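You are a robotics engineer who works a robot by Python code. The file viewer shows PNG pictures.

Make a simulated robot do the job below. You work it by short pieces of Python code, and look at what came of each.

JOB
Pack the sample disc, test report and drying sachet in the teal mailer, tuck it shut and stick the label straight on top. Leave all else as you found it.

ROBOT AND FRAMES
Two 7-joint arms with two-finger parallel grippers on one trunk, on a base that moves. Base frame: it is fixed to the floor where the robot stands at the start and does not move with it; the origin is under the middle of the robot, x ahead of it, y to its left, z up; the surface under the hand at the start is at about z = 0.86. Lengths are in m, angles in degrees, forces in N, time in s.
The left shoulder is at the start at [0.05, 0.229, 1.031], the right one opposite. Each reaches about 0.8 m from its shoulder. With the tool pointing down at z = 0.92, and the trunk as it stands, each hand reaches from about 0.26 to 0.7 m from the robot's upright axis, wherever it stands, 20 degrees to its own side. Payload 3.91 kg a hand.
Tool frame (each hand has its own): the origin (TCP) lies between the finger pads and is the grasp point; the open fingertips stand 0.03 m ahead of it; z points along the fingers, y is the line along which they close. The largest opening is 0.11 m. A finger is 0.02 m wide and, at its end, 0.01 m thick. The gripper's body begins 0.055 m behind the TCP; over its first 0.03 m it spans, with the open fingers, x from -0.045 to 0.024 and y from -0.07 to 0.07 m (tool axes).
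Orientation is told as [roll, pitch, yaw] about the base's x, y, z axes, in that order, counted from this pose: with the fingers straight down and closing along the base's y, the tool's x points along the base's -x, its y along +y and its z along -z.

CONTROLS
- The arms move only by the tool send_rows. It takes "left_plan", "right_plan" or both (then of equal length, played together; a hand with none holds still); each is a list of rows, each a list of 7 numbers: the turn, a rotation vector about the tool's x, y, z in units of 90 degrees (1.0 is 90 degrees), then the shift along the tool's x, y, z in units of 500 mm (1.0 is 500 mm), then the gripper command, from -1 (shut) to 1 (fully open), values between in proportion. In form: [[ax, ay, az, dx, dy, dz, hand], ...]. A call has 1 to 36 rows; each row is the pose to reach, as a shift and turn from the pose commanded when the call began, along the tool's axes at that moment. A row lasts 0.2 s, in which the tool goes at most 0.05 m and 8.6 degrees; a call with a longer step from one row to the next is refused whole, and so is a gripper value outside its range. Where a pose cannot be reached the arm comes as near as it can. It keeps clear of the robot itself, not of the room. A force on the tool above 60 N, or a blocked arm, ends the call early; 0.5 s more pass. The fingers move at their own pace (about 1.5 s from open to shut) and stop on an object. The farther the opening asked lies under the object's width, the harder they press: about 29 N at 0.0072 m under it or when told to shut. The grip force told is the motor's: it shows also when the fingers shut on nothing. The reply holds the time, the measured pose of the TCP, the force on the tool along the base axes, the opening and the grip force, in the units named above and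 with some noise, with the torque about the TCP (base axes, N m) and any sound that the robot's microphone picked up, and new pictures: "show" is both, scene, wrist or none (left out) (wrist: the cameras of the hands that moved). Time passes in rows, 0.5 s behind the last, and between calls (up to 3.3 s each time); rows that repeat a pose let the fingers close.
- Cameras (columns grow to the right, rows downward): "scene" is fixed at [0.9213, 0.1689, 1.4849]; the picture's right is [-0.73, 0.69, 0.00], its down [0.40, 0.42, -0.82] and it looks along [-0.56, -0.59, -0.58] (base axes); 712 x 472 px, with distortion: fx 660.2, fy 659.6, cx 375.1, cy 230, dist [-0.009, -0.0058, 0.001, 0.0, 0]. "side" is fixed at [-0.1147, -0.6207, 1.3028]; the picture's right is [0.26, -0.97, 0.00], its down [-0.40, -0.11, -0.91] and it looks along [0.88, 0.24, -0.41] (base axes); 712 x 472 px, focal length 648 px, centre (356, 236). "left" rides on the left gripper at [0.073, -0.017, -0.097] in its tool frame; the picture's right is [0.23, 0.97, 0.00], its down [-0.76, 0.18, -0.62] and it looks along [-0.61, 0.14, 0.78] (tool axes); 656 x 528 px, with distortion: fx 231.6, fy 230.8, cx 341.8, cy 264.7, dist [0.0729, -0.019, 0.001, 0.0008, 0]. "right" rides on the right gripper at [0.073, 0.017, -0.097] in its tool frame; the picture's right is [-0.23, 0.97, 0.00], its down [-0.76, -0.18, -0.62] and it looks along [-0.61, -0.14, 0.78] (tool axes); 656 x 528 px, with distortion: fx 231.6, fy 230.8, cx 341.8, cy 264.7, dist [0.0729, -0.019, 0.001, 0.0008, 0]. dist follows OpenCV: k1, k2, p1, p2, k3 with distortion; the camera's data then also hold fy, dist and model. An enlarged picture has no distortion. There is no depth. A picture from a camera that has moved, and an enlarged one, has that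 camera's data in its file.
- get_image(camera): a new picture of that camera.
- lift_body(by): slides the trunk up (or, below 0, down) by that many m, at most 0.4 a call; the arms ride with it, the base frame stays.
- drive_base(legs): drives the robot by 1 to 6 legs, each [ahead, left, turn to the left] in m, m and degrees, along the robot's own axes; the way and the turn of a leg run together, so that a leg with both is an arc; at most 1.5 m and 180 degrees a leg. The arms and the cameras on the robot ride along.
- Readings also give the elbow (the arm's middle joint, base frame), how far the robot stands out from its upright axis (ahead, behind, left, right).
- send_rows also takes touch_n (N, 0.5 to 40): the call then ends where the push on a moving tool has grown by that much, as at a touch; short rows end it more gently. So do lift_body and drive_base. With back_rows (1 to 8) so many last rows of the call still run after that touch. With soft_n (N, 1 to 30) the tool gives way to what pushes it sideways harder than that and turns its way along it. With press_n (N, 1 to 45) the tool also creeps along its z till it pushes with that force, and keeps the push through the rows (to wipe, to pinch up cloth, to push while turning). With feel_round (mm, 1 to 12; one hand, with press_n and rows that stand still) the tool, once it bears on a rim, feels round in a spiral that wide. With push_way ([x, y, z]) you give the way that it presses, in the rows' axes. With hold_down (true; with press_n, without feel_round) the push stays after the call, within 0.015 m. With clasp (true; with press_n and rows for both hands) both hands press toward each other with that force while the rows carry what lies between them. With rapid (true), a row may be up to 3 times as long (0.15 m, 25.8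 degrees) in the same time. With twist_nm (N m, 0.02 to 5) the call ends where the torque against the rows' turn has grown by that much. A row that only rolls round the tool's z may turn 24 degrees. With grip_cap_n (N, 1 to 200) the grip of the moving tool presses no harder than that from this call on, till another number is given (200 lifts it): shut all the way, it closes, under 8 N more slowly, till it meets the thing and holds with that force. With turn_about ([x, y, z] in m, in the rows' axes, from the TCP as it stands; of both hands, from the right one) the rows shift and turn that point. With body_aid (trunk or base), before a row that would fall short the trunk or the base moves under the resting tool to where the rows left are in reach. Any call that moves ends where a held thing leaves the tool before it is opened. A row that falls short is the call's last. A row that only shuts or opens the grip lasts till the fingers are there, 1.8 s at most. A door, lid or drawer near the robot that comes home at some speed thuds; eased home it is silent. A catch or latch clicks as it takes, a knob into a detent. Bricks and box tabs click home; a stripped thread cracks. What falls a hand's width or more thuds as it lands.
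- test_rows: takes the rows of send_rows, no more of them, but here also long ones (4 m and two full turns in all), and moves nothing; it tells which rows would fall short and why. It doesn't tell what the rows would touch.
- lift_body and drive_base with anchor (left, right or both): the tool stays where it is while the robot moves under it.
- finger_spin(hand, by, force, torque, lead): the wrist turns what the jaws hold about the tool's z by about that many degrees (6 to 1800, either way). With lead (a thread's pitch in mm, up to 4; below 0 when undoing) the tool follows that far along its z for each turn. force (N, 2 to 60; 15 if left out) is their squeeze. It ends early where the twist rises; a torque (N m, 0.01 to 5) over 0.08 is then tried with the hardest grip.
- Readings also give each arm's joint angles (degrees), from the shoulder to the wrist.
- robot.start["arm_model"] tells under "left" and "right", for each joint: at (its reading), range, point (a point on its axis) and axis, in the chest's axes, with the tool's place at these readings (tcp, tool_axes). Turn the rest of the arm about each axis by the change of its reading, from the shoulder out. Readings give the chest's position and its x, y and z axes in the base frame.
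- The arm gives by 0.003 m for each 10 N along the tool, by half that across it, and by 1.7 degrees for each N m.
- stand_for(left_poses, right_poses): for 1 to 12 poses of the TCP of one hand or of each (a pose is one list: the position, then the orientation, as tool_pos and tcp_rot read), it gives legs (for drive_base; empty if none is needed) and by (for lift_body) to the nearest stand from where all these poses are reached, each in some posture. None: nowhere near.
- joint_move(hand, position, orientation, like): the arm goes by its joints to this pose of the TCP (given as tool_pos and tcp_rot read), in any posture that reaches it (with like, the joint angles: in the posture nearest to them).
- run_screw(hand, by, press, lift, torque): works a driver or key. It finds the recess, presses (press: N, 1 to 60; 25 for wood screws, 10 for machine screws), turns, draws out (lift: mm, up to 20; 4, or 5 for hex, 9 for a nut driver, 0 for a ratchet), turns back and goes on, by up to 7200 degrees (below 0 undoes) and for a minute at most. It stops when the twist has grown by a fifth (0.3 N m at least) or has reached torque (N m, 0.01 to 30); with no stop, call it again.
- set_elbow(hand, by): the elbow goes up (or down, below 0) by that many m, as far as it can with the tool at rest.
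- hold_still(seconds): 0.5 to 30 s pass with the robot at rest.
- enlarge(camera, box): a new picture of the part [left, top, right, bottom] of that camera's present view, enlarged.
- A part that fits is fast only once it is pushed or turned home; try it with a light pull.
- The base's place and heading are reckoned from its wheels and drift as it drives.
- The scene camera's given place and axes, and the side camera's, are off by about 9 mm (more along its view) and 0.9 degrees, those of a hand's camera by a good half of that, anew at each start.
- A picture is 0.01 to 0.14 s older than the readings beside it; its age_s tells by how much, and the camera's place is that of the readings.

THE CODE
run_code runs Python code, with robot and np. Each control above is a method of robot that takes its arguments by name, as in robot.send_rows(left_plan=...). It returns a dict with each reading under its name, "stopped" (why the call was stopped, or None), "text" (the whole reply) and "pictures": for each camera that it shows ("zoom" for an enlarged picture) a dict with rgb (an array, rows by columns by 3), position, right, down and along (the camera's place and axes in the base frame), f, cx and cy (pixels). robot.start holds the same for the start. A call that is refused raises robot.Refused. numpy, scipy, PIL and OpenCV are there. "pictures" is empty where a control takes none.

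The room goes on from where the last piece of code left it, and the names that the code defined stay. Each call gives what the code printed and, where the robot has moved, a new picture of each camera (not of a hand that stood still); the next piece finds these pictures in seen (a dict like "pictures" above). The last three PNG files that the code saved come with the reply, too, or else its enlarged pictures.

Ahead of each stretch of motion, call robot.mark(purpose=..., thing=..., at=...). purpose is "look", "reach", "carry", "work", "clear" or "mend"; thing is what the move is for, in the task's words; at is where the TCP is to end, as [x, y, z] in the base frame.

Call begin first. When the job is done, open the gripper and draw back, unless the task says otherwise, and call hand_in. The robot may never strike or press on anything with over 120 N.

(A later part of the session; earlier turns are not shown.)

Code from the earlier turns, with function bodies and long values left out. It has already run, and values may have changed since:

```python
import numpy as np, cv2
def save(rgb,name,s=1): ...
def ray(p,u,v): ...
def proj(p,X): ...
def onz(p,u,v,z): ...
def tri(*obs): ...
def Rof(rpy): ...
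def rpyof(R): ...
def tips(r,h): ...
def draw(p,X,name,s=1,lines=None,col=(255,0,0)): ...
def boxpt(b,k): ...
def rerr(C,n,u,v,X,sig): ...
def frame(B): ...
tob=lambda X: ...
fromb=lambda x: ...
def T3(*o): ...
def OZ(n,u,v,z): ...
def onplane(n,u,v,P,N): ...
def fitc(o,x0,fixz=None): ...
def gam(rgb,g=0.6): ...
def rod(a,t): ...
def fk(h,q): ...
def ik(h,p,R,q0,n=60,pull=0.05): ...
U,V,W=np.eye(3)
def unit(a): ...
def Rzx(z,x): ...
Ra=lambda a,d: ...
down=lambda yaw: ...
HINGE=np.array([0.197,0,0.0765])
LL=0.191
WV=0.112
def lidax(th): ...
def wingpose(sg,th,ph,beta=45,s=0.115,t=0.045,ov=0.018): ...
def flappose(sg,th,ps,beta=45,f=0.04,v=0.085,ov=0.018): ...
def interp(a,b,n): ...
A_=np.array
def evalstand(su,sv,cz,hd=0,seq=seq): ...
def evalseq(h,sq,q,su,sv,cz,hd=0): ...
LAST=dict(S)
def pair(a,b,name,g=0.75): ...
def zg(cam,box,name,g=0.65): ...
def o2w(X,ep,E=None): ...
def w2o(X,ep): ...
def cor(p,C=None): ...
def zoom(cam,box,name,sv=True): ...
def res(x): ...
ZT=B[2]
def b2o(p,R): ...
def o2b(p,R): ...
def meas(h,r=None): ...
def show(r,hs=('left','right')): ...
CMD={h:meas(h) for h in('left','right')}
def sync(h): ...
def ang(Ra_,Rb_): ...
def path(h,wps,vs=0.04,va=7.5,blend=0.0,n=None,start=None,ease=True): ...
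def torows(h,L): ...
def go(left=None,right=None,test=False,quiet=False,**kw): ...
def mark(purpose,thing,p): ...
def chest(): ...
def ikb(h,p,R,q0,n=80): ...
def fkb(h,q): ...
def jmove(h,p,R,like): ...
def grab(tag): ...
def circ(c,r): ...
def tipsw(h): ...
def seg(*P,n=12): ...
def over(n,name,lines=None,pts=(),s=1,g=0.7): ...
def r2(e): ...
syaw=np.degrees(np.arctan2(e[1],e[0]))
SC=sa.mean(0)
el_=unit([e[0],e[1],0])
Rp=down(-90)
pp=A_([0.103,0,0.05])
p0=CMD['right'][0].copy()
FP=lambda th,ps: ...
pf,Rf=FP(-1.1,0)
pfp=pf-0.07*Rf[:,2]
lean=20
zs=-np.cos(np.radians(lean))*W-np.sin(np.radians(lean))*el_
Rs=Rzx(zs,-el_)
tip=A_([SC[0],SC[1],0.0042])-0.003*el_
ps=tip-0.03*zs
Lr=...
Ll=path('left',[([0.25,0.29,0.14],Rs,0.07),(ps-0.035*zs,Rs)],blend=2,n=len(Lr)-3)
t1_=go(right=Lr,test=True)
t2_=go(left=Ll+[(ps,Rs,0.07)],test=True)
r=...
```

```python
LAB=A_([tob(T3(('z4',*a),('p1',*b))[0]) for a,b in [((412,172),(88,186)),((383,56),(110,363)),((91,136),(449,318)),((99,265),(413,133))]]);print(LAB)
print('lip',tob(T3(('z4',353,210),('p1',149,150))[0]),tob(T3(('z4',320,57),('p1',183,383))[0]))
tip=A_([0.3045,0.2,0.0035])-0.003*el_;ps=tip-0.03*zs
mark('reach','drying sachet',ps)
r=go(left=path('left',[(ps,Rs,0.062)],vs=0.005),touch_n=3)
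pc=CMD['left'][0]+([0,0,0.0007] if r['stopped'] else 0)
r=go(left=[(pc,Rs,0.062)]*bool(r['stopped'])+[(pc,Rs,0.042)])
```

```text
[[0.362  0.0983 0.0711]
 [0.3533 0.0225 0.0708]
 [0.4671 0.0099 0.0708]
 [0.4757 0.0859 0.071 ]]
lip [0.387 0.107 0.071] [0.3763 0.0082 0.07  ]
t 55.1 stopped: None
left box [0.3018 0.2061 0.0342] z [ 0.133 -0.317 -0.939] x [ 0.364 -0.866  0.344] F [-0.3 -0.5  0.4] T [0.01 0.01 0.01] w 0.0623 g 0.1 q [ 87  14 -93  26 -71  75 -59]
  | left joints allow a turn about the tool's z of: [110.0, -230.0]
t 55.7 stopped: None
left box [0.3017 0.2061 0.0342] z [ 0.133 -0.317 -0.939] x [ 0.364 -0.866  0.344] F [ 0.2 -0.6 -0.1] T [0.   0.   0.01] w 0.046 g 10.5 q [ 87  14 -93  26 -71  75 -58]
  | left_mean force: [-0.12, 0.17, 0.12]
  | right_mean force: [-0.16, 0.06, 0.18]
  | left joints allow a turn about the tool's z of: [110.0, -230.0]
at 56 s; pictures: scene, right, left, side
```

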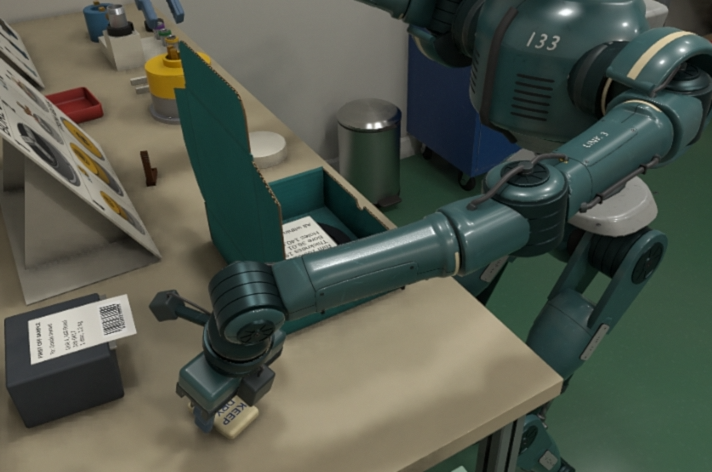

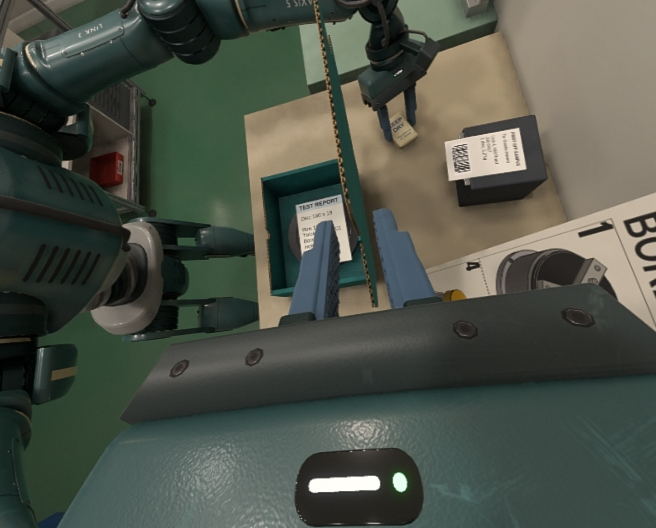

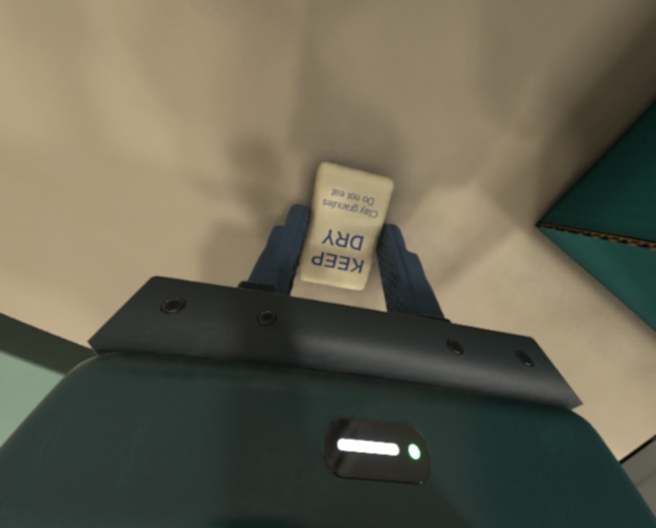

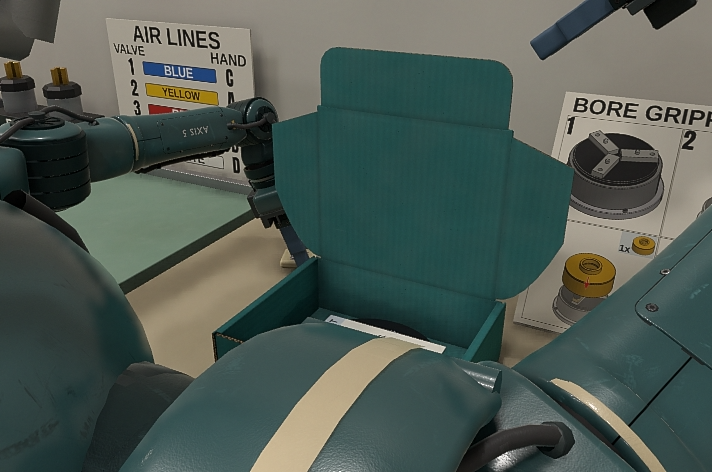

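```python
Rs2=Ra(W,90-syaw)@Rs;pd=A_([0.103,0.008,0.0342+0.0255])
L=path('left',[(ps+[-0.005,0.01,0.04],Rs),([0.265,0.28,0.12],Rs),([0.11,0.275,0.145],Rs2),([0.103,0.012,0.135],Rs2),(pd+[0,0,0.008],Rs2)],vs=0.04,blend=2)
t=go(left=L,test=True)
if 'every row' in t['text']:
    mark('carry','drying sachet',pd);r=go(left=L)
    if not r['stopped'] and r['left_width']>0.0445:
        r=go(left=path('left',[(pd+[0,0,-0.003],Rs2)],vs=0.0025),touch_n=2.5)
```

```text
18 every row is in reach
t 59.6 stopped: None
left box [0.1034 0.004  0.0676] z [ 0.004 -0.342 -0.94 ] x [ 0.002 -0.94   0.342] F [-0.1 -0.5 -0.7] T [ 0.   -0.01  0.  ] w 0.0452 g 12.6 q [ 95  20 -97  89 -77  66 -24]
  | left joints allow a turn about the tool's z of: [140.0, -230.0]
t 61.3 stopped: stopped in row 5 (left hand): the force on the tool changed by as much as was asked; the commanded pose now lies on the row's line, as far along as the tool got
left box [0.102  0.0076 0.0576] z [ 0.002 -0.342 -0.94 ] x [ 0.002 -0.94   0.342] F [ 0.7 -0.7  0.4] T [0.03 0.02 0.01] w 0.0452 g 13.0 q [ 94  21 -98  89 -78  65 -25]
  | left joints allow a turn about the tool's z of: [140.0, -230.0]
  | stopped in row 5 (left hand): the force on the tool changed by as much as was asked; the commanded pose now lies on the row's line, as far along as the tool got
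  resync left 0.0014
at 61 s; pictures: scene, left, side
```

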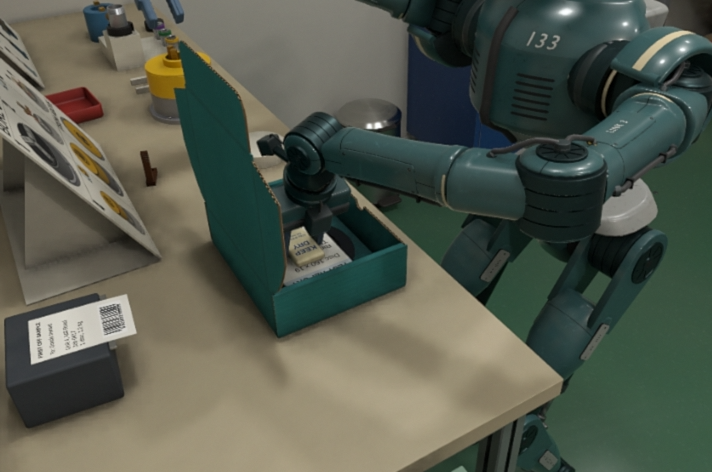

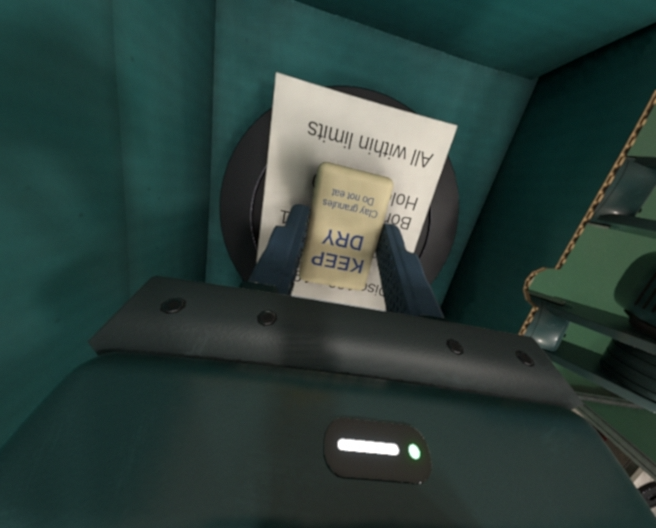

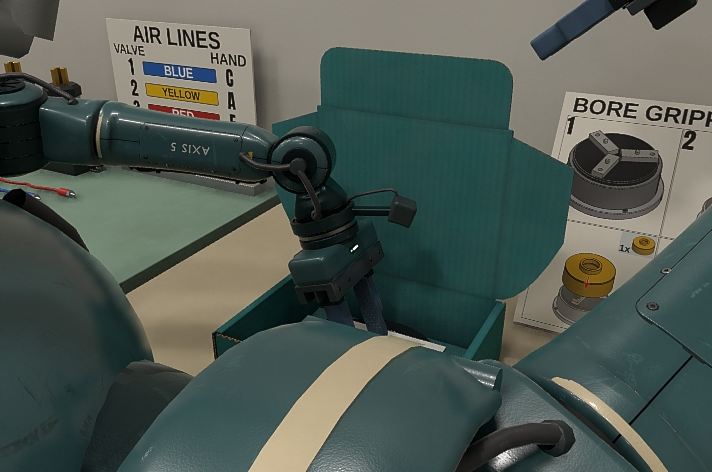

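```python
p0=CMD['left'][0].copy()
pw,Rw=wingpose(1,-1.1,0);pwp=pw-0.07*Rw[:,2];print(pw,pwp)
Ll=[(p0,Rs2,0.06)]+path('left',[(p0+[0,0.012,0.08],Rs2),([0.12,0.25,0.25],Rw,0.03),(pwp,Rw,0.024)],vs=0.04,blend=1.5,start=(p0,Rs2,0.06))
t=go(left=Ll,test=True)
if 'every row' in t['text']:
    mark('clear','drying sachet',pwp);r=go(left=Ll)
    if not r['stopped']:
        mark('reach',"mailer's tuck flap",pf)
        r=go(right=path('right',[(pf-0.025*Rf[:,2],Rf,0.02),(pf,Rf,0.009)],vs=0.018,blend=1),grip_cap_n=200)
```

```text
[0.1995 0.1697 0.2042] [0.2004 0.2192 0.2537]
14 every row is in reach
t 64.6 stopped: None
left box [0.2032 0.2203 0.2561] z [-0.022 -0.707 -0.707] x [ 0.013 -0.707  0.707] F [0.7 0.5 0.6] T [ 0.03 -0.    0.  ] w 0.0239 g 0.1 q [ 99  37 -77  54 -51  93 -64]
  | left joints allow a turn about the tool's z of: [110.0, -250.0]
t 66.0 stopped: None
right box [ 0.2013 -0.0979  0.3205] z [-0.013  0.763 -0.647] x [0.014 0.647 0.763] F [ 0.3  0.3 -0.4] T [ 0.01 -0.01  0.01] w 0.0092 g 0.1 q [104  30 -76  55 -48  88 -54]
  | right joints allow a turn about the tool's z of: [250.0, -120.0]
at 66 s; pictures: scene, right, left, side
```

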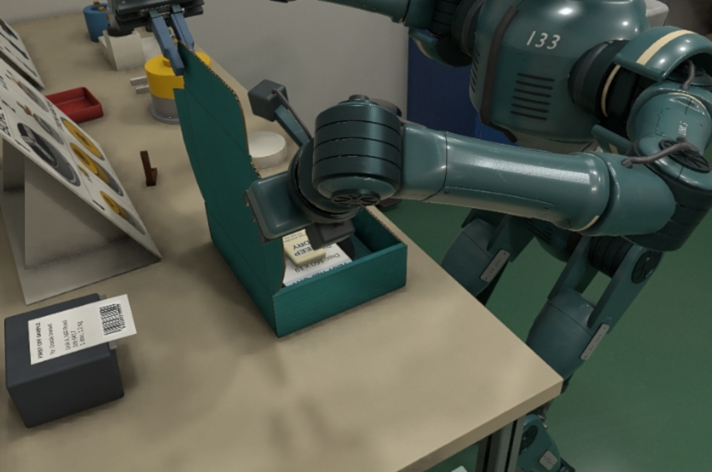

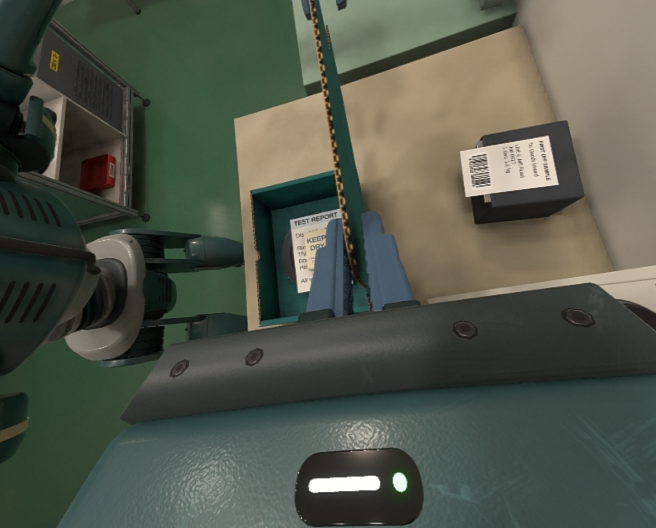

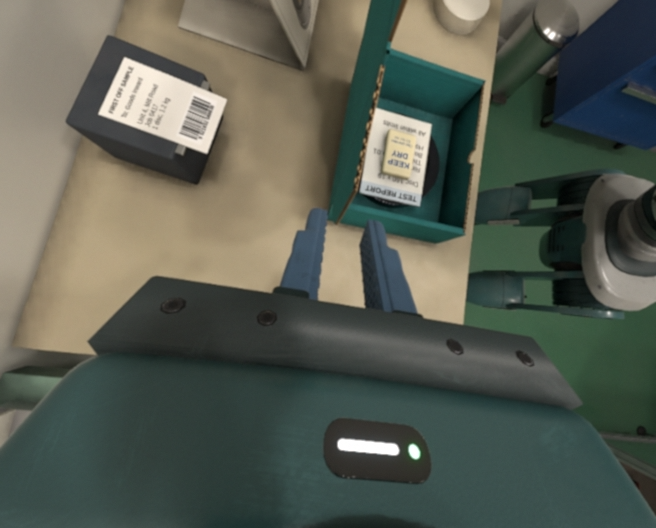

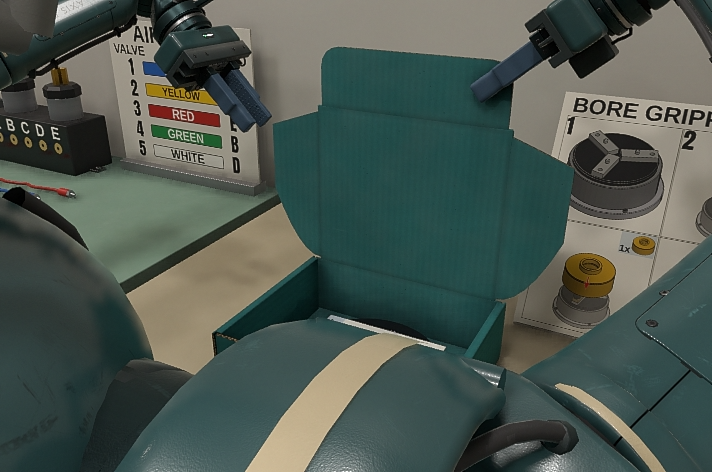

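```python
L=[FP(-1.1,a)+(0.009,) for a in [3]+list(np.arange(9,140.1,6.55))]
t=go(right=L,test=True)
mark('work',"mailer's tuck flap",L[-1][0])
r=go(right=L[:13])
print(9+6.55*11)
```

```text
22 every row is in reach
t 69.2 stopped: None
right box [ 0.1474 -0.0994  0.2783] z [ 0.635  0.765 -0.109] x [-0.754  0.644  0.127] F [0.2 0.8 3.3] T [-0.01  0.04 -0.02] w 0.0086 g 1.3 q [  86   63  -76  117 -104   17  -66]
  | right joints allow a turn about the tool's z of: [250.0, -170.0]
81.05
at 69 s; pictures: scene, right, side
```

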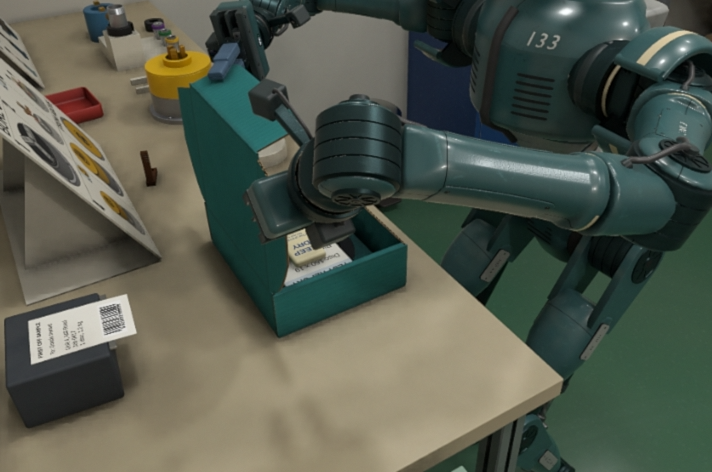

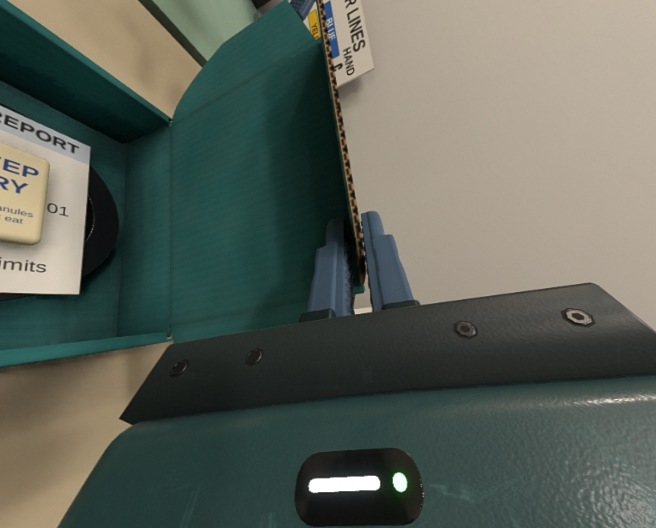

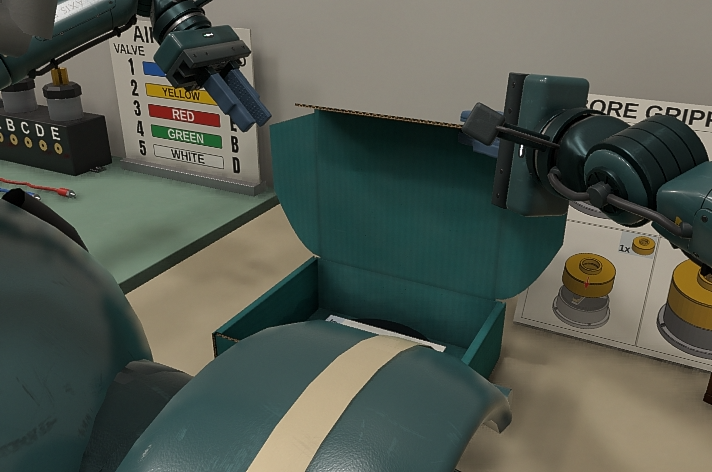

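```python
r=go(right=L[13:]+[L[-1]])
```

```text
t 71.4 stopped: None
right box [ 0.162  -0.0998  0.2275] z [0.413 0.771 0.485] x [-0.504  0.637 -0.584] F [-1.   0.8  4.5] T [0.01 0.05 0.01] w 0.0086 g 1.4 q [  52   51  -60  101 -145  -31  -95]
  | right joints allow a turn about the tool's z of: [290.0, -90.0]
at 71 s; pictures: scene, right, side
```

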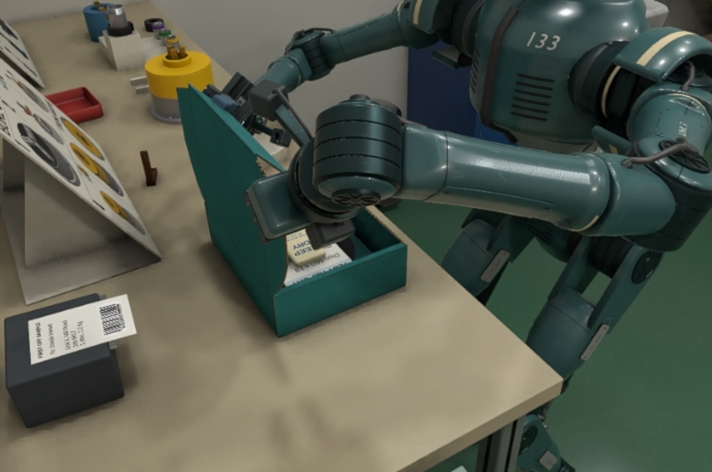

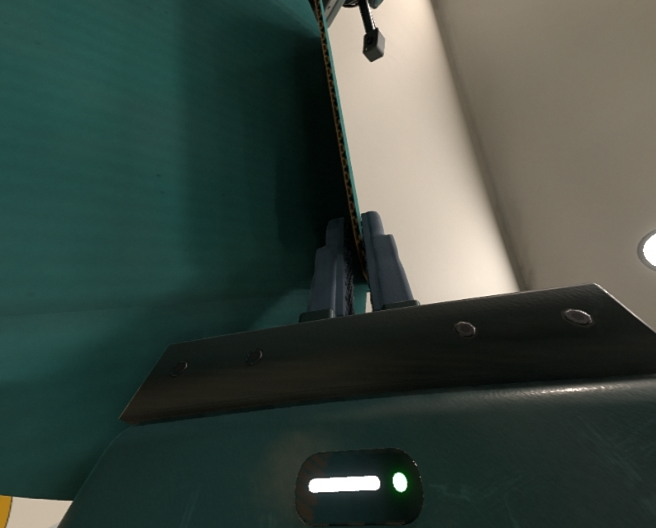

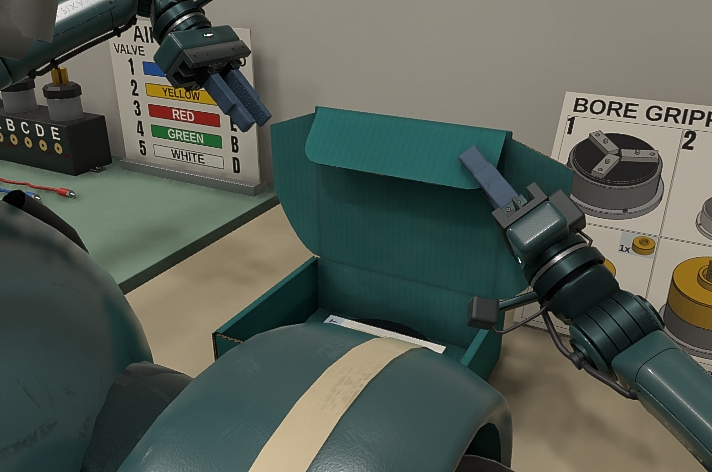

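```python
L=[FP(-1.1,a)+(w,) for a,w in [(135,0.009),(128,0.014),(121,0.02),(114,0.024),(108,0.024)]]
mark('clear',"mailer's tuck flap",L[-1][0])
r=go(right=L)
def model(th,ps,phl,phr):
    S_,N_=lidax(th);F_=S_*np.cos(np.radians(ps))+N_*np.sin(np.radians(ps));C_=HINGE+LL*S_;out=[]
    out.append(seg(HINGE+WV*V,C_+WV*V,C_-WV*V,HINGE-WV*V))
    out.append(seg(*[C_+f*F_+v*V for f,v in [(0,.108),(.047,.107),(.06,.101),(.066,.088),(.066,-.088),(.06,-.101),(.047,-.107),(0,-.108)]]))
    for sg,ph in((1,phl),(-1,phr)):
        T_=sg*V*np.cos(np.radians(ph))+N_*np.sin(np.radians(ph))
        out.append(seg(*[HINGE+sg*WV*V+s*S_+t*T_ for s,t in [(.184,0),(.161,.064),(.081,.064),(.029,.039),(.003,.012)]]))
    return out
def fline(ps,th=-1.1): return model(th,ps,0,0)[1]
zoom('side',[255,60,590,280],'q1',0);over('q1','a.png',[fline(a) for a in (90,100,110,120)],s=2);
```

```text
t 72.8 stopped: None
right box [ 0.1488 -0.1005  0.2518] z [0.617 0.765 0.184] x [-0.731  0.644 -0.228] F [-0.6 -0.6  1.6] T [0.03 0.05 0.06] w 0.0245 g 0.4 q [  55   58  -54  117 -125    2  -82]
  | right joints allow a turn about the tool's z of: [300.0, -130.0]
at 73 s; pictures: scene, right, side, a.png
```

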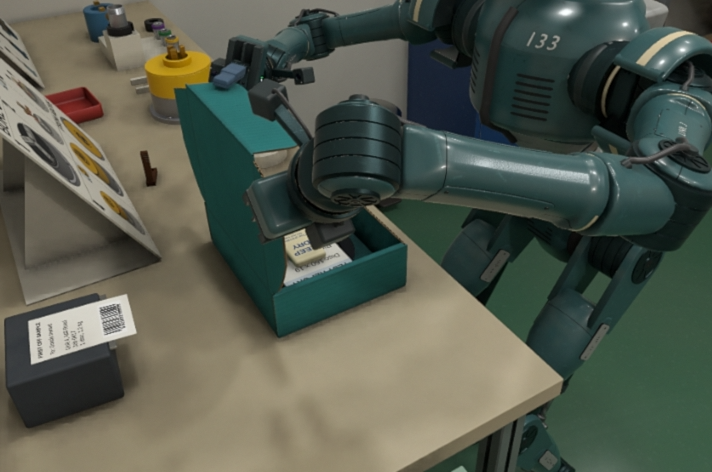

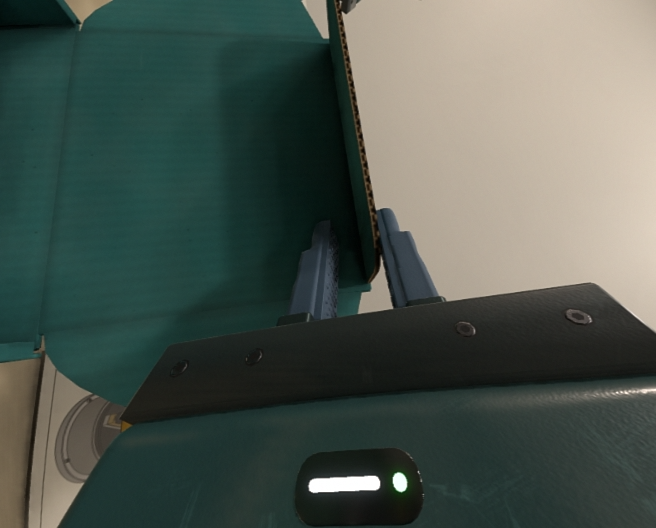

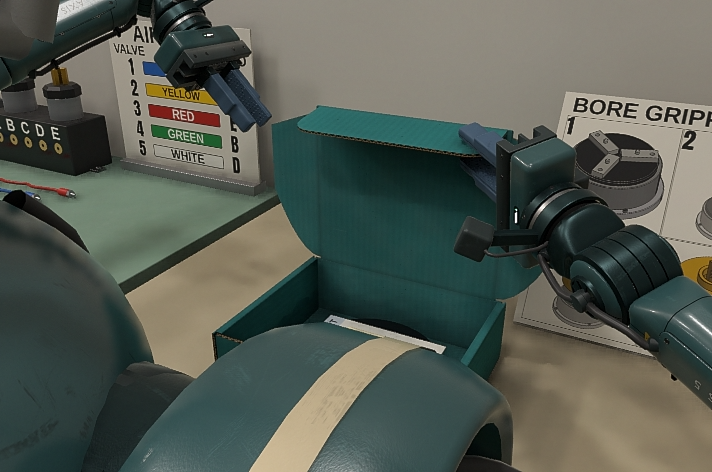

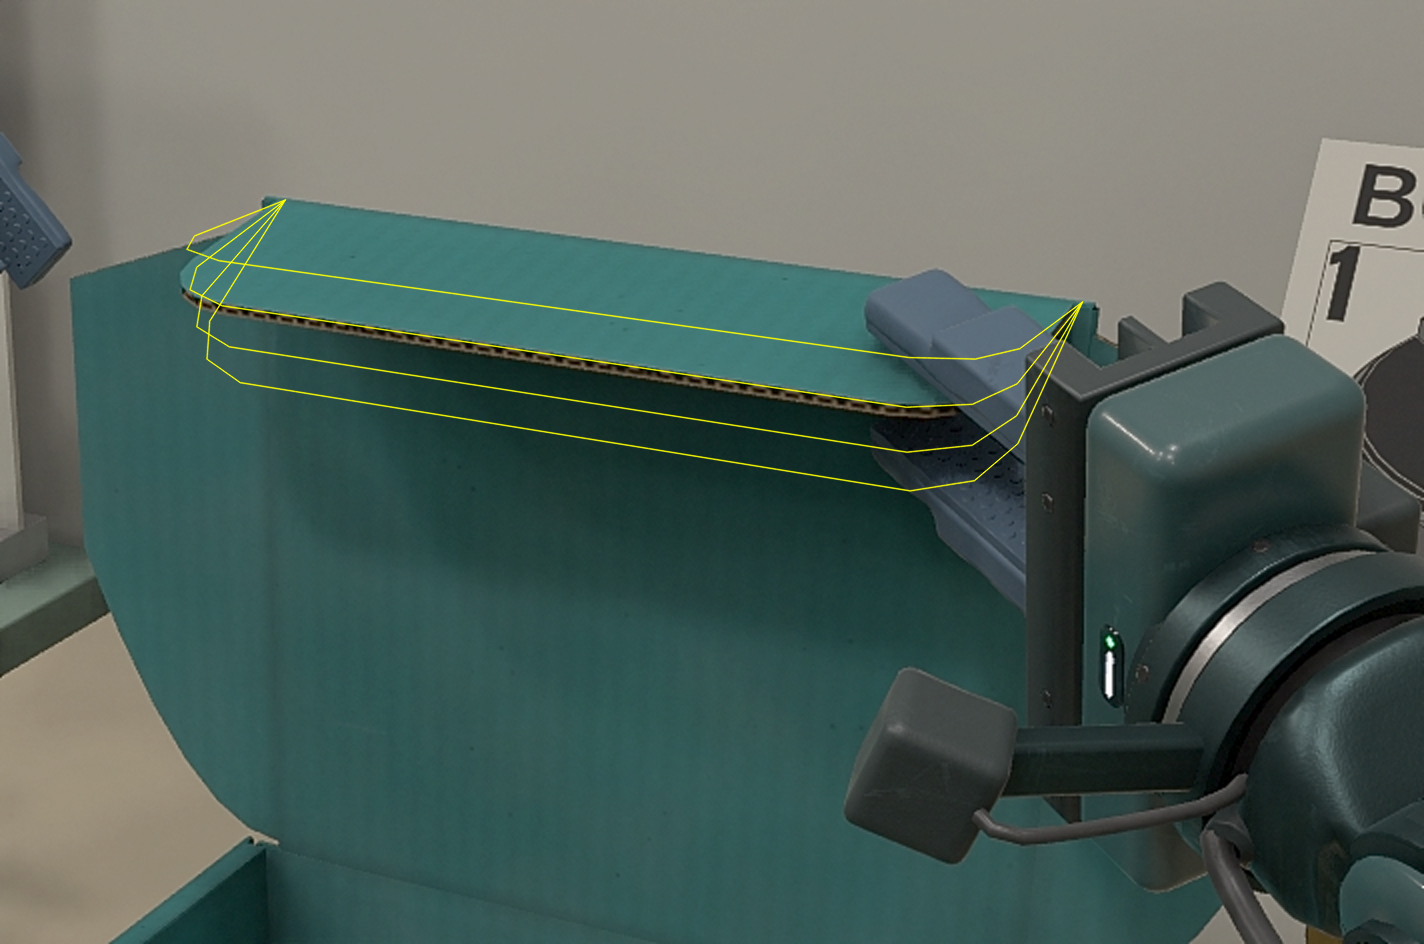

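```python
pwr,Rwr=wingpose(-1,-1.1,0);pwrp=pwr-0.07*Rwr[:,2]
a=FP(-1.1,95);b=FP(-1.1,90)
L=path('right',[(a[0],a[1],0.026),(b[0]-0.07*b[1][:,2],b[1],0.026,1.5),(pwr-0.095*Rwr[:,2]+[-0.005,0,0],Rwr,0.024),(pwrp,Rwr,0.024,1.5)],vs=0.035,va=8,blend=1.2)
t=go(right=L,test=True)
if 'every row' in t['text']:
    mark('reach',"mailer's side wings",pwr);r=go(right=L)
zoom('side',[255,60,590,280],'q1',0);over('q1','a.png',[fline(a) for a in (60,70,80,90)]+model(-1.1,0,0,0)[2:],s=2);
```

```text
19 every row is in reach
t 77.0 stopped: None
right box [ 0.2003 -0.2186  0.2551] z [-0.014  0.702 -0.712] x [0.012 0.712 0.702] F [ 0.2 -0.7 -0.2] T [ 0.02  0.   -0.01] w 0.0243 g 0.1 q [ 96  41 -70  55 -57  97 -64]
  | right joints allow a turn about the tool's z of: [250.0, -110.0]
at 77 s; pictures: scene, right, side, a.png
```

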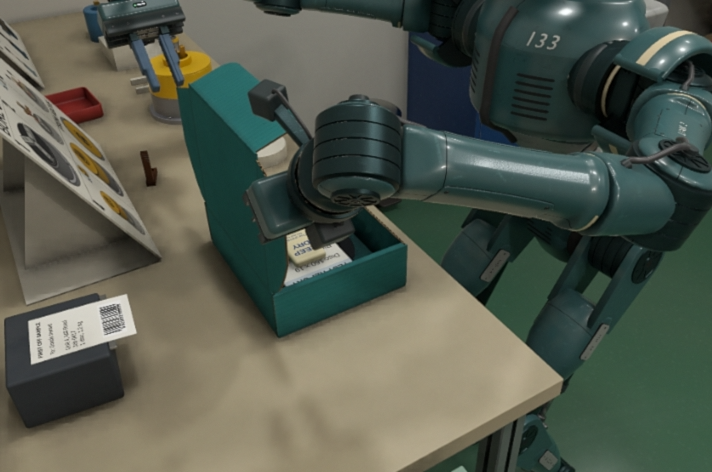

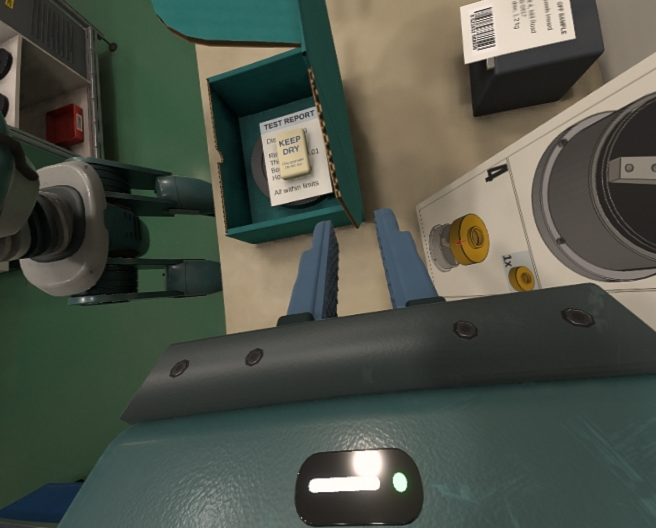

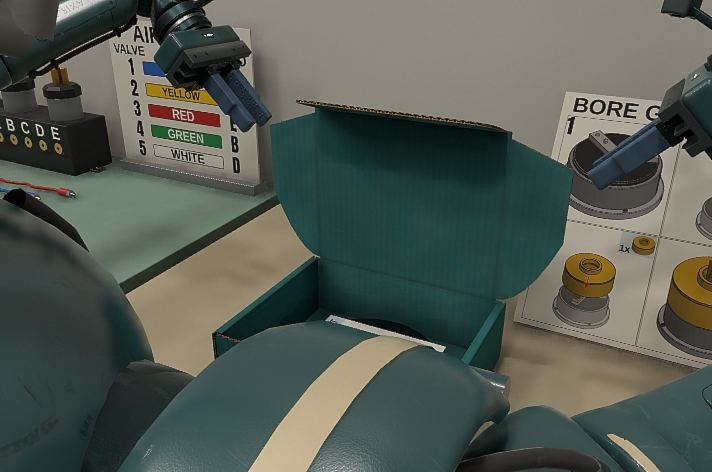

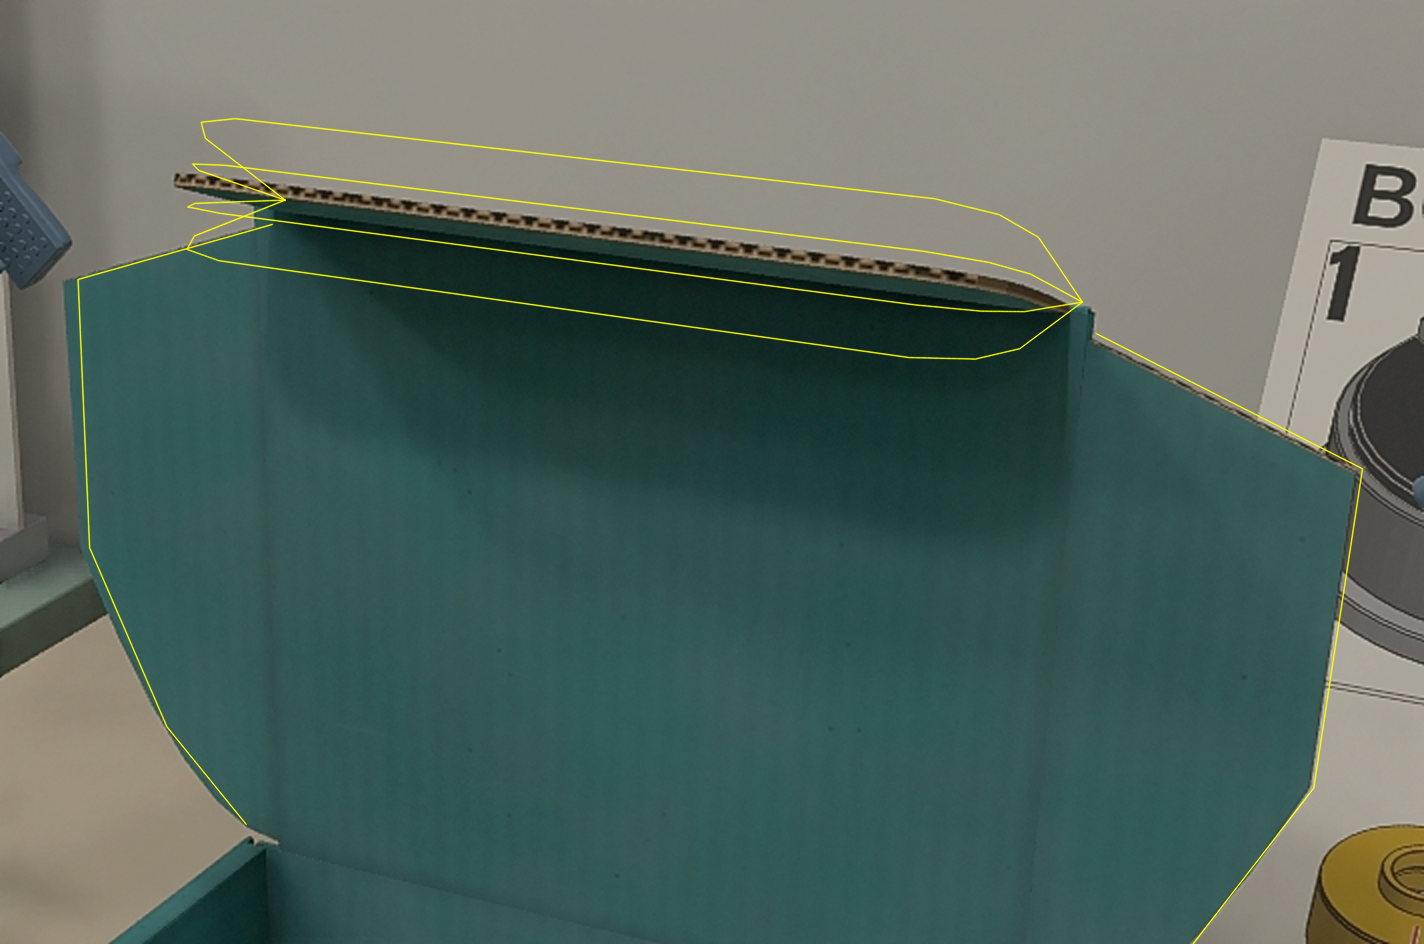

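```python
from matplotlib.path import Path as MP
```

```text
Traceback (most recent call last):
  File "code45", line 1, in <module>
    from matplotlib.path import Path as MP
ModuleNotFoundError: No module named 'matplotlib'
at 77 s; pictures: none, as the robot has not moved
```

```python
def fillpoly(P,st=0.003):
    P=A_(P,np.float32);lo,hi=P.min(0),P.max(0)
    G=[(a,b) for a in np.arange(lo[0],hi[0],st) for b in np.arange(lo[1],hi[1],st) if cv2.pointPolygonTest(P*1000,(float(a*1000),float(b*1000)),False)>=0]
    for a,b in zip(P,np.roll(P,-1,0)): G+=[tuple(a+(b-a)*t) for t in np.linspace(0,1,int(np.linalg.norm(b-a)/0.0015)+2)]
    return A_(G)
GWg=fillpoly([(.184,0),(.161,.064),(.081,.064),(.029,.039),(.003,.012),(.003,0)]);GF=fillpoly([(0,.108),(.047,.107),(.06,.101),(.066,.088),(.066,-.088),(.06,-.101),(.047,-.107),(0,-.108)]);GL=fillpoly([(0,.112),(LL,.112),(LL,-.112),(0,-.112)],0.004)
GB=A_([(u,v,w) for u in np.arange(0,.2,.004) for v in(-.124,-.115,.115,.124) for w in(.074,.06,.045,.03)]+[(u,v,w) for v in np.arange(-.124,.125,.004) for u in(0,.199) for w in(.074,.06,.045,.03)])
def cloud(th,ps,phl,phr):
    S_,N_=lidax(th);F_=S_*np.cos(np.radians(ps))+N_*np.sin(np.radians(ps));o={}
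    o['lid']=HINGE+GL[:,:1]*S_+GL[:,1:]*V;o['flap']=HINGE+LL*S_+GF[:,:1]*F_+GF[:,1:]*V
    for n,sg,ph in(('wl',1,phl),('wr',-1,phr)):
        T_=sg*V*np.cos(np.radians(ph))+N_*np.sin(np.radians(ph));o[n]=HINGE+sg*WV*V+GWg[:,:1]*S_+GWg[:,1:]*T_
    o['box']=GB;return o
def parts(h,w):
    g=w/2;cy=-0.018 if h=='left' else 0.018;P={}
    for s,n in((1,'+'),(-1,'-')):
        P['tip'+n]=([0,s*(g+.005),.0175],[.01,.005,.0125]);P['fin'+n]=([0,s*(g+.007),-.019],[.0105,.007,.024]);P['fb'+n]=([0,s*(g+.008),-.049],[.0125,.008,.006])
    P['body']=([0,0,-.078],[.023,.057,.023]);P['gbox']=([-.034,0,-.072],[.011,.017,.018]);P['cam']=([.083,cy,-.111],[.019,.016,.019]);P['arm']=([.05,cy/2,-.118],[.025,.012,.008]);P['wrist']=([0,0,-.16],[.04,.04,.06]);return P
def clear(h,pose,cl,k=3):
    p,R,w=pose;out=[]
    for n,X in cl.items():
        Y=(X-p)@R
        for m,(c,e) in parts(h,w).items():
            q=np.abs(Y-c)-e;d=np.linalg.norm(np.maximum(q,0),axis=1)+np.minimum(q.max(1),0);out.append((round(float(d.min()*1000-(1.5 if n!='box' else 0)),1),m,n))
    return sorted(out)[:k]
TH0=0.5
def wl(sg):
    h='left' if sg>0 else 'right';a=wingpose(sg,TH0,0)
    L0=path(h,[(a[0]-0.03*a[1][:,2],a[1],0.02),(a[0],a[1],0.009)],vs=0.018,blend=1,n=5)
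    return L0,[wingpose(sg,TH0,x_)+(0.009,) for x_ in PH]
PH=[3]+list(np.linspace(9,104,15))
Ll0,Ll1=wl(1);Lr0,Lr1=wl(-1)
for ph,l in list(zip(PH,Ll1))[::3]: print(round(ph),[c for c in clear('left',l,cloud(TH0,72,ph,ph),12) if c[2]!='wl'][:3])
go(left=Ll0+Ll1,right=Lr0+Lr1,test=True);print(meas('left')[0],CMD['left'][0])
```

```text
3 [(28.3, 'tip+', 'lid'), (28.3, 'tip-', 'lid'), (45.5, 'fin+', 'lid')]
23 [(28.3, 'tip+', 'lid'), (28.3, 'tip-', 'lid'), (45.5, 'fin+', 'lid')]
43 [(28.3, 'tip+', 'lid'), (28.3, 'tip-', 'lid'), (45.5, 'fin+', 'lid')]
63 [(28.3, 'tip+', 'lid'), (28.3, 'tip-', 'lid'), (42.0, 'body', 'flap')]
84 [(28.3, 'tip+', 'lid'), (28.3, 'tip-', 'lid'), (33.2, 'body', 'flap')]
104 [(19.4, 'body', 'flap'), (23.6, 'tip+', 'lid'), (27.6, 'wrist', 'flap')]
21 every row is in reach
[0.2029 0.2204 0.2558] [0.2004 0.2192 0.2537]
at 77 s; pictures: scene, side
```

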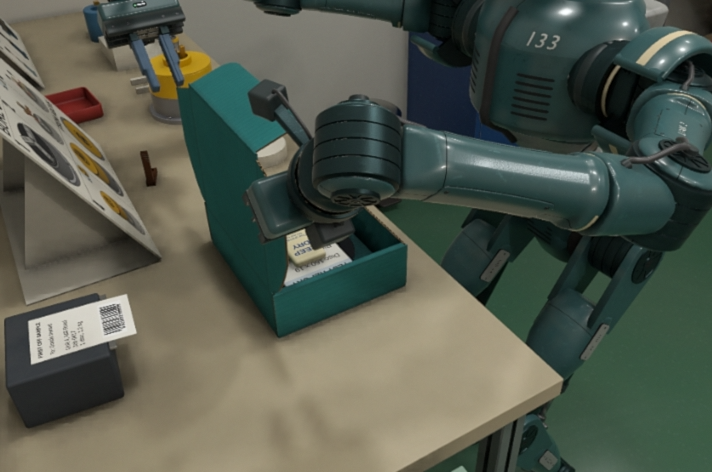

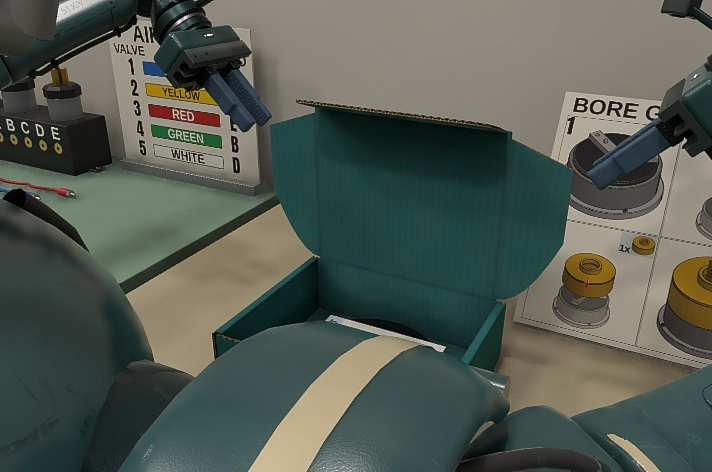

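```python
sync('left')
def alt(sg):
    L=[wingpose(sg,TH0,ph,45+15*ph/97,0.12,0.048)+(0.009,) for ph in np.linspace(0,97,12)]
    L+=[wingpose(sg,th,97,60,0.12,0.048)+(0.009,) for th in np.linspace(5,52,9)]
    L+=[(L[-1][0]-d*L[-1][1][:,2],L[-1][1],0.009) for d in(0.02,0.04,0.06)]
    return L
go(left=alt(1),right=alt(-1),test=True)
for h,sg in(('left',1),('right',-1)):
    q=A_(LAST[h+'_joint angles'])
    for i,l in enumerate(alt(sg)):
        q,e_,elb=ikb(h,l[0],l[1],q,30)
        if i in(11,16,20,23):print(h,i,np.round(q),round(e_,4),elb)
```

```text
24 right hand would fall short: row 23, 24 (row 23: joint 4 at its end (1 is at the shoulder); short by 0.016 m and 0.0 degrees; the last pose is in reach with the trunk moved by 0.05 m; with body_aid the robot looks for a place from which the rows are in reach)
left 11 [117.  27. -99. 101. -96.  83.  80.] 0.0 [-0.0702  0.3716  0.3739]
left 16 [ 114.   29. -108.  131. -135.   89.  115.] 0.0 [-0.067   0.3804  0.3571]
left 20 [ 112.   10. -134.  136. -162.  109.  147.] 0.0 [-0.0346  0.2872  0.3504]
left 23 [ 119.   -4. -134.  143. -146.  114.  164.] 0.0077 [-0.0487  0.2114  0.3859]
right 11 [116.  34. -99. 105. -97.  84.  78.] 0.0 [-0.0778 -0.3684  0.3634]
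right 16 [ 111.   38. -106.  135. -138.   90.  110.] 0.0 [-0.0784 -0.3868  0.3345]
right 20 [ 116.   13. -142.  140. -163.  107.  152.] 0.0062 [-0.0398 -0.2663  0.3703]
right 23 [ 118.    3. -140.  143. -153.  114.  163.] 0.0319 [-0.0398 -0.2121  0.3819]
at 77 s; pictures: scene, side
```

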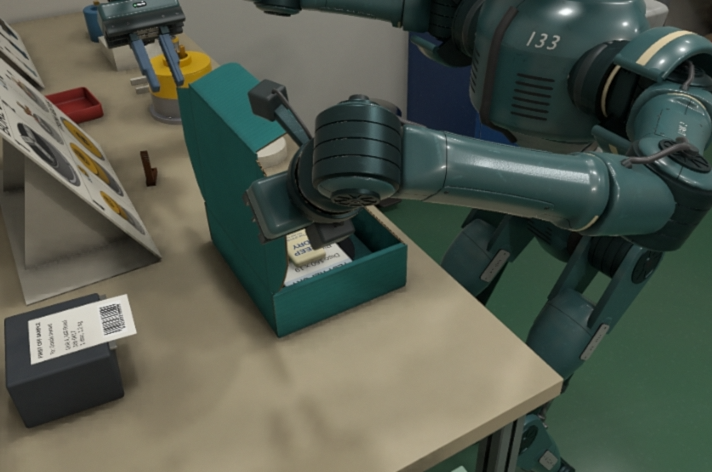

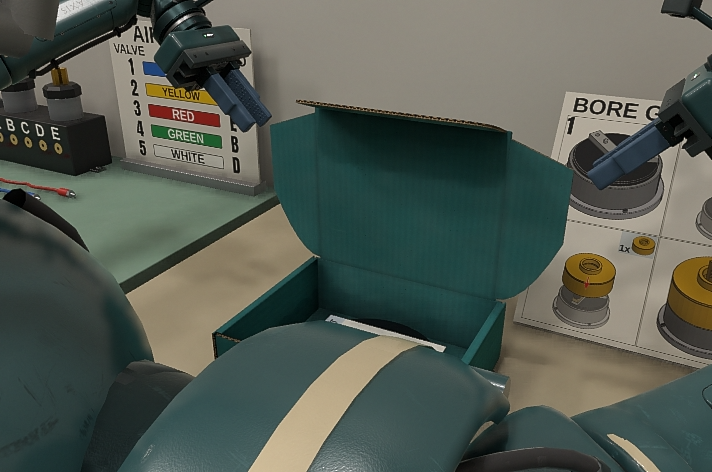

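```python
c,Rc=chest();print(c,np.degrees(np.arctan2(Rc[1,0],Rc[0,0])))
WP=lambda sg,th,ph:wingpose(sg,th,ph,56,0.134,0.047)
def sq(sg):
    e=WP(sg,56,96);Ry=Ra(W,-sg*25)@e[1]
    return [('w0',WP(sg,0,0)),('w50',WP(sg,0,50)),('w96',WP(sg,0,96)),('t30',WP(sg,30,96)),('t45',WP(sg,45,96)),('t56',e),('out',(e[0]+[-0.045,sg*0.012,0],Ry))]
labR=Rzx(Ra(W,-38)@Ra(V,8)@U,V)
for su in(-0.42,-0.43):
    evalseq('left',sq(1)+[('mid',(A_([0.1,0.22,0.14]),labR)),('lab',(A_([.351,.09,.075]),labR)),('mid',(A_([0.1,0.22,0.14]),labR)),('labp',(A_([.03,.04,.1]),Ra(W,6)@labR))],LAST['left_joint angles'],su,c[1],c[2]+ZT)
    evalseq('right',sq(-1),LAST['right_joint angles'],su,c[1],c[2]+ZT)
for th,ph in[(0,0),(0,50),(0,75),(0,96),(30,96),(45,96),(56,96)]: print(th,ph,[c_ for c_ in clear('left',WP(1,th,ph)+(0.003,),cloud(th,72,ph,ph),12) if c_[2]!='wl'][:3])
```

```text
[-0.3728  0.0165  0.2485] 0.607136073273077
left w0      [103  24 -89  42 -55  90 -67] 0.0 [-0.09  0.35  0.31]
left w50     [104  40 -85  89 -86  70  11] 0.0 [-0.13  0.43  0.31]
left w96     [ 115   25  -99   92 -100   81   74] 0.0 [-0.11  0.36  0.37]
left t30     [ 112   30 -109  126 -143   87  111] 0.0 [-0.11  0.38  0.35]
left t45     [ 112   20 -126  131 -162   98  132] 0.0 [-0.09  0.34  0.35]
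left t56     [ 115    2 -144  129 -163  108  156] 3.4 [-0.08  0.25  0.36]
left out     [ 126   -7 -146  143 -163  104  171] 72.2 [-0.11  0.2   0.42]
left mid     [  14   35   -4  119 -115   45   79] 0.0 [-0.29  0.42  0.01]
left lab     [ 63   8 -42  36 -70  23  24] 0.0 [-0.09  0.28  0.12]
left mid     [  17   49  -14  119 -114   32   89] 0.0 [-0.29  0.48  0.06]
left labp    [  -3  -11  -19  131 -163   53   74] 12.7 [-0.37  0.18 -0.06]
right w0      [103  26 -90  41 -54  93 -71] 0.0 [-0.09 -0.33  0.31]
right w50     [103  44 -84  89 -85  71   7] 0.0 [-0.14 -0.41  0.3 ]
right w96     [ 114   31  -98   95 -101   81   71] 0.0 [-0.12 -0.35  0.36]
right t30     [ 108   38 -106  129 -146   86  106] 0.0 [-0.12 -0.39  0.32]
right t45     [ 116   26 -132  135 -163   95  134] 13.1 [-0.11 -0.33  0.36]
right t56     [ 118    5 -146  132 -163  107  160] 19.2 [-0.09 -0.23  0.38]
right out     [ 126    1 -146  143 -163  103  171] 99.4 [-0.11 -0.21  0.42]
left w0      [103  20 -89  35 -55  92 -70] 0.0 [-0.09  0.33  0.31]
left w50     [103  39 -85  86 -86  70   9] 0.0 [-0.13  0.42  0.31]
left w96     [ 114   24  -98   90 -100   81   72] 0.0 [-0.11  0.36  0.36]
left t30     [ 111   30 -109  124 -143   86  110] 0.0 [-0.12  0.38  0.34]
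left t45     [ 111   21 -126  129 -163   96  131] 0.4 [-0.1   0.34  0.35]
left t56     [ 115    2 -145  127 -163  106  156] 4.5 [-0.09  0.25  0.37]
left out     [ 126   -4 -146  143 -163  101  171] 79.5 [-0.12  0.21  0.42]
left mid     [  16   35   -4  117 -114   45   78] 0.0 [-0.29  0.42  0.01]
left lab     [ 65   5 -38  27 -66  26  16] 0.0 [-0.09  0.26  0.13]
left mid     [  21   51  -18  117 -114   29   90] 0.0 [-0.29  0.48  0.07]
left labp    [  -1  -10  -18  129 -163   53   76] 11.2 [-0.36  0.19 -0.06]
right w0      [103  23 -89  33 -55  95 -73] 0.0 [-0.09 -0.31  0.31]
right w50     [103  43 -85  87 -84  71   5] 0.0 [-0.15 -0.41  0.3 ]
right w96     [ 114   30  -98   92 -101   81   69] 0.0 [-0.12 -0.35  0.36]
right t30     [ 108   38 -106  127 -146   85  105] 0.0 [-0.13 -0.39  0.32]
right t45     [ 115   26 -132  133 -163   93  133] 15.1 [-0.12 -0.33  0.36]
right t56     [ 118    5 -146  130 -163  105  159] 20.8 [-0.1  -0.23  0.38]
right out     [ 125    9 -146  143 -163   99  166] 114.6 [-0.12 -0.25  0.41]
0 0 [(30.5, 'tip+', 'lid'), (30.5, 'tip-', 'lid'), (44.1, 'fin+', 'lid')]
0 50 [(30.5, 'tip+', 'lid'), (30.5, 'tip-', 'lid'), (30.7, 'body', 'flap')]
0 75 [(13.4, 'body', 'flap'), (25.1, 'fb+', 'flap'), (28.0, 'fin+', 'flap')]
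0 96 [(0.5, 'body', 'flap'), (14.4, 'fb+', 'flap'), (20.1, 'fb-', 'flap')]
30 96 [(0.5, 'body', 'flap'), (14.4, 'fb+', 'flap'), (20.1, 'fb-', 'flap')]
45 96 [(0.5, 'body', 'flap'), (14.4, 'fb+', 'flap'), (20.1, 'fb-', 'flap')]
56 96 [(0.5, 'body', 'flap'), (11.1, 'gbox', 'box'), (14.4, 'fb+', 'flap')]
at 77 s; pictures: none, as the robot has not moved
```

```python
Ll0,Ll1=wl(1);Lr0,Lr1=wl(-1)
mark('reach',"mailer's side wings",Lr0[-1][0]);r=go(left=Ll0,right=Lr0)
ok=lambda r,f=2.5:not r['stopped'] and max(np.linalg.norm(r['left_wrist_force']),np.linalg.norm(r['right_wrist_force']))<f
a=zoom('left',[270,130,430,290],'q2',0);b=zoom('right',[270,130,430,290],'q3',0);pair(a,b,'a.png')
```

```text
t 78.8 stopped: None
left box [0.1967 0.1671 0.2025] z [ 0.008 -0.705 -0.71 ] x [-0.006 -0.71   0.705] F [ 0.1 -0.4 -0.6] T [-0.01 -0.04 -0.02] w 0.0097 g 0.1 q [ 94  38 -81  67 -52  79 -61]
right box [ 0.1947 -0.1714  0.2036] z [ 0.005  0.706 -0.708] x [-0.009  0.708  0.706] F [0.1 0.3 0. ] T [-0.    0.01  0.  ] w 0.0096 g 0.1 q [ 90  43 -72  67 -57  86 -62]
  | left joints allow a turn about the tool's z of: [110.0, -260.0]
  | right joints allow a turn about the tool's z of: [260.0, -110.0]
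at 79 s; pictures: scene, right, left, side, a.png
```

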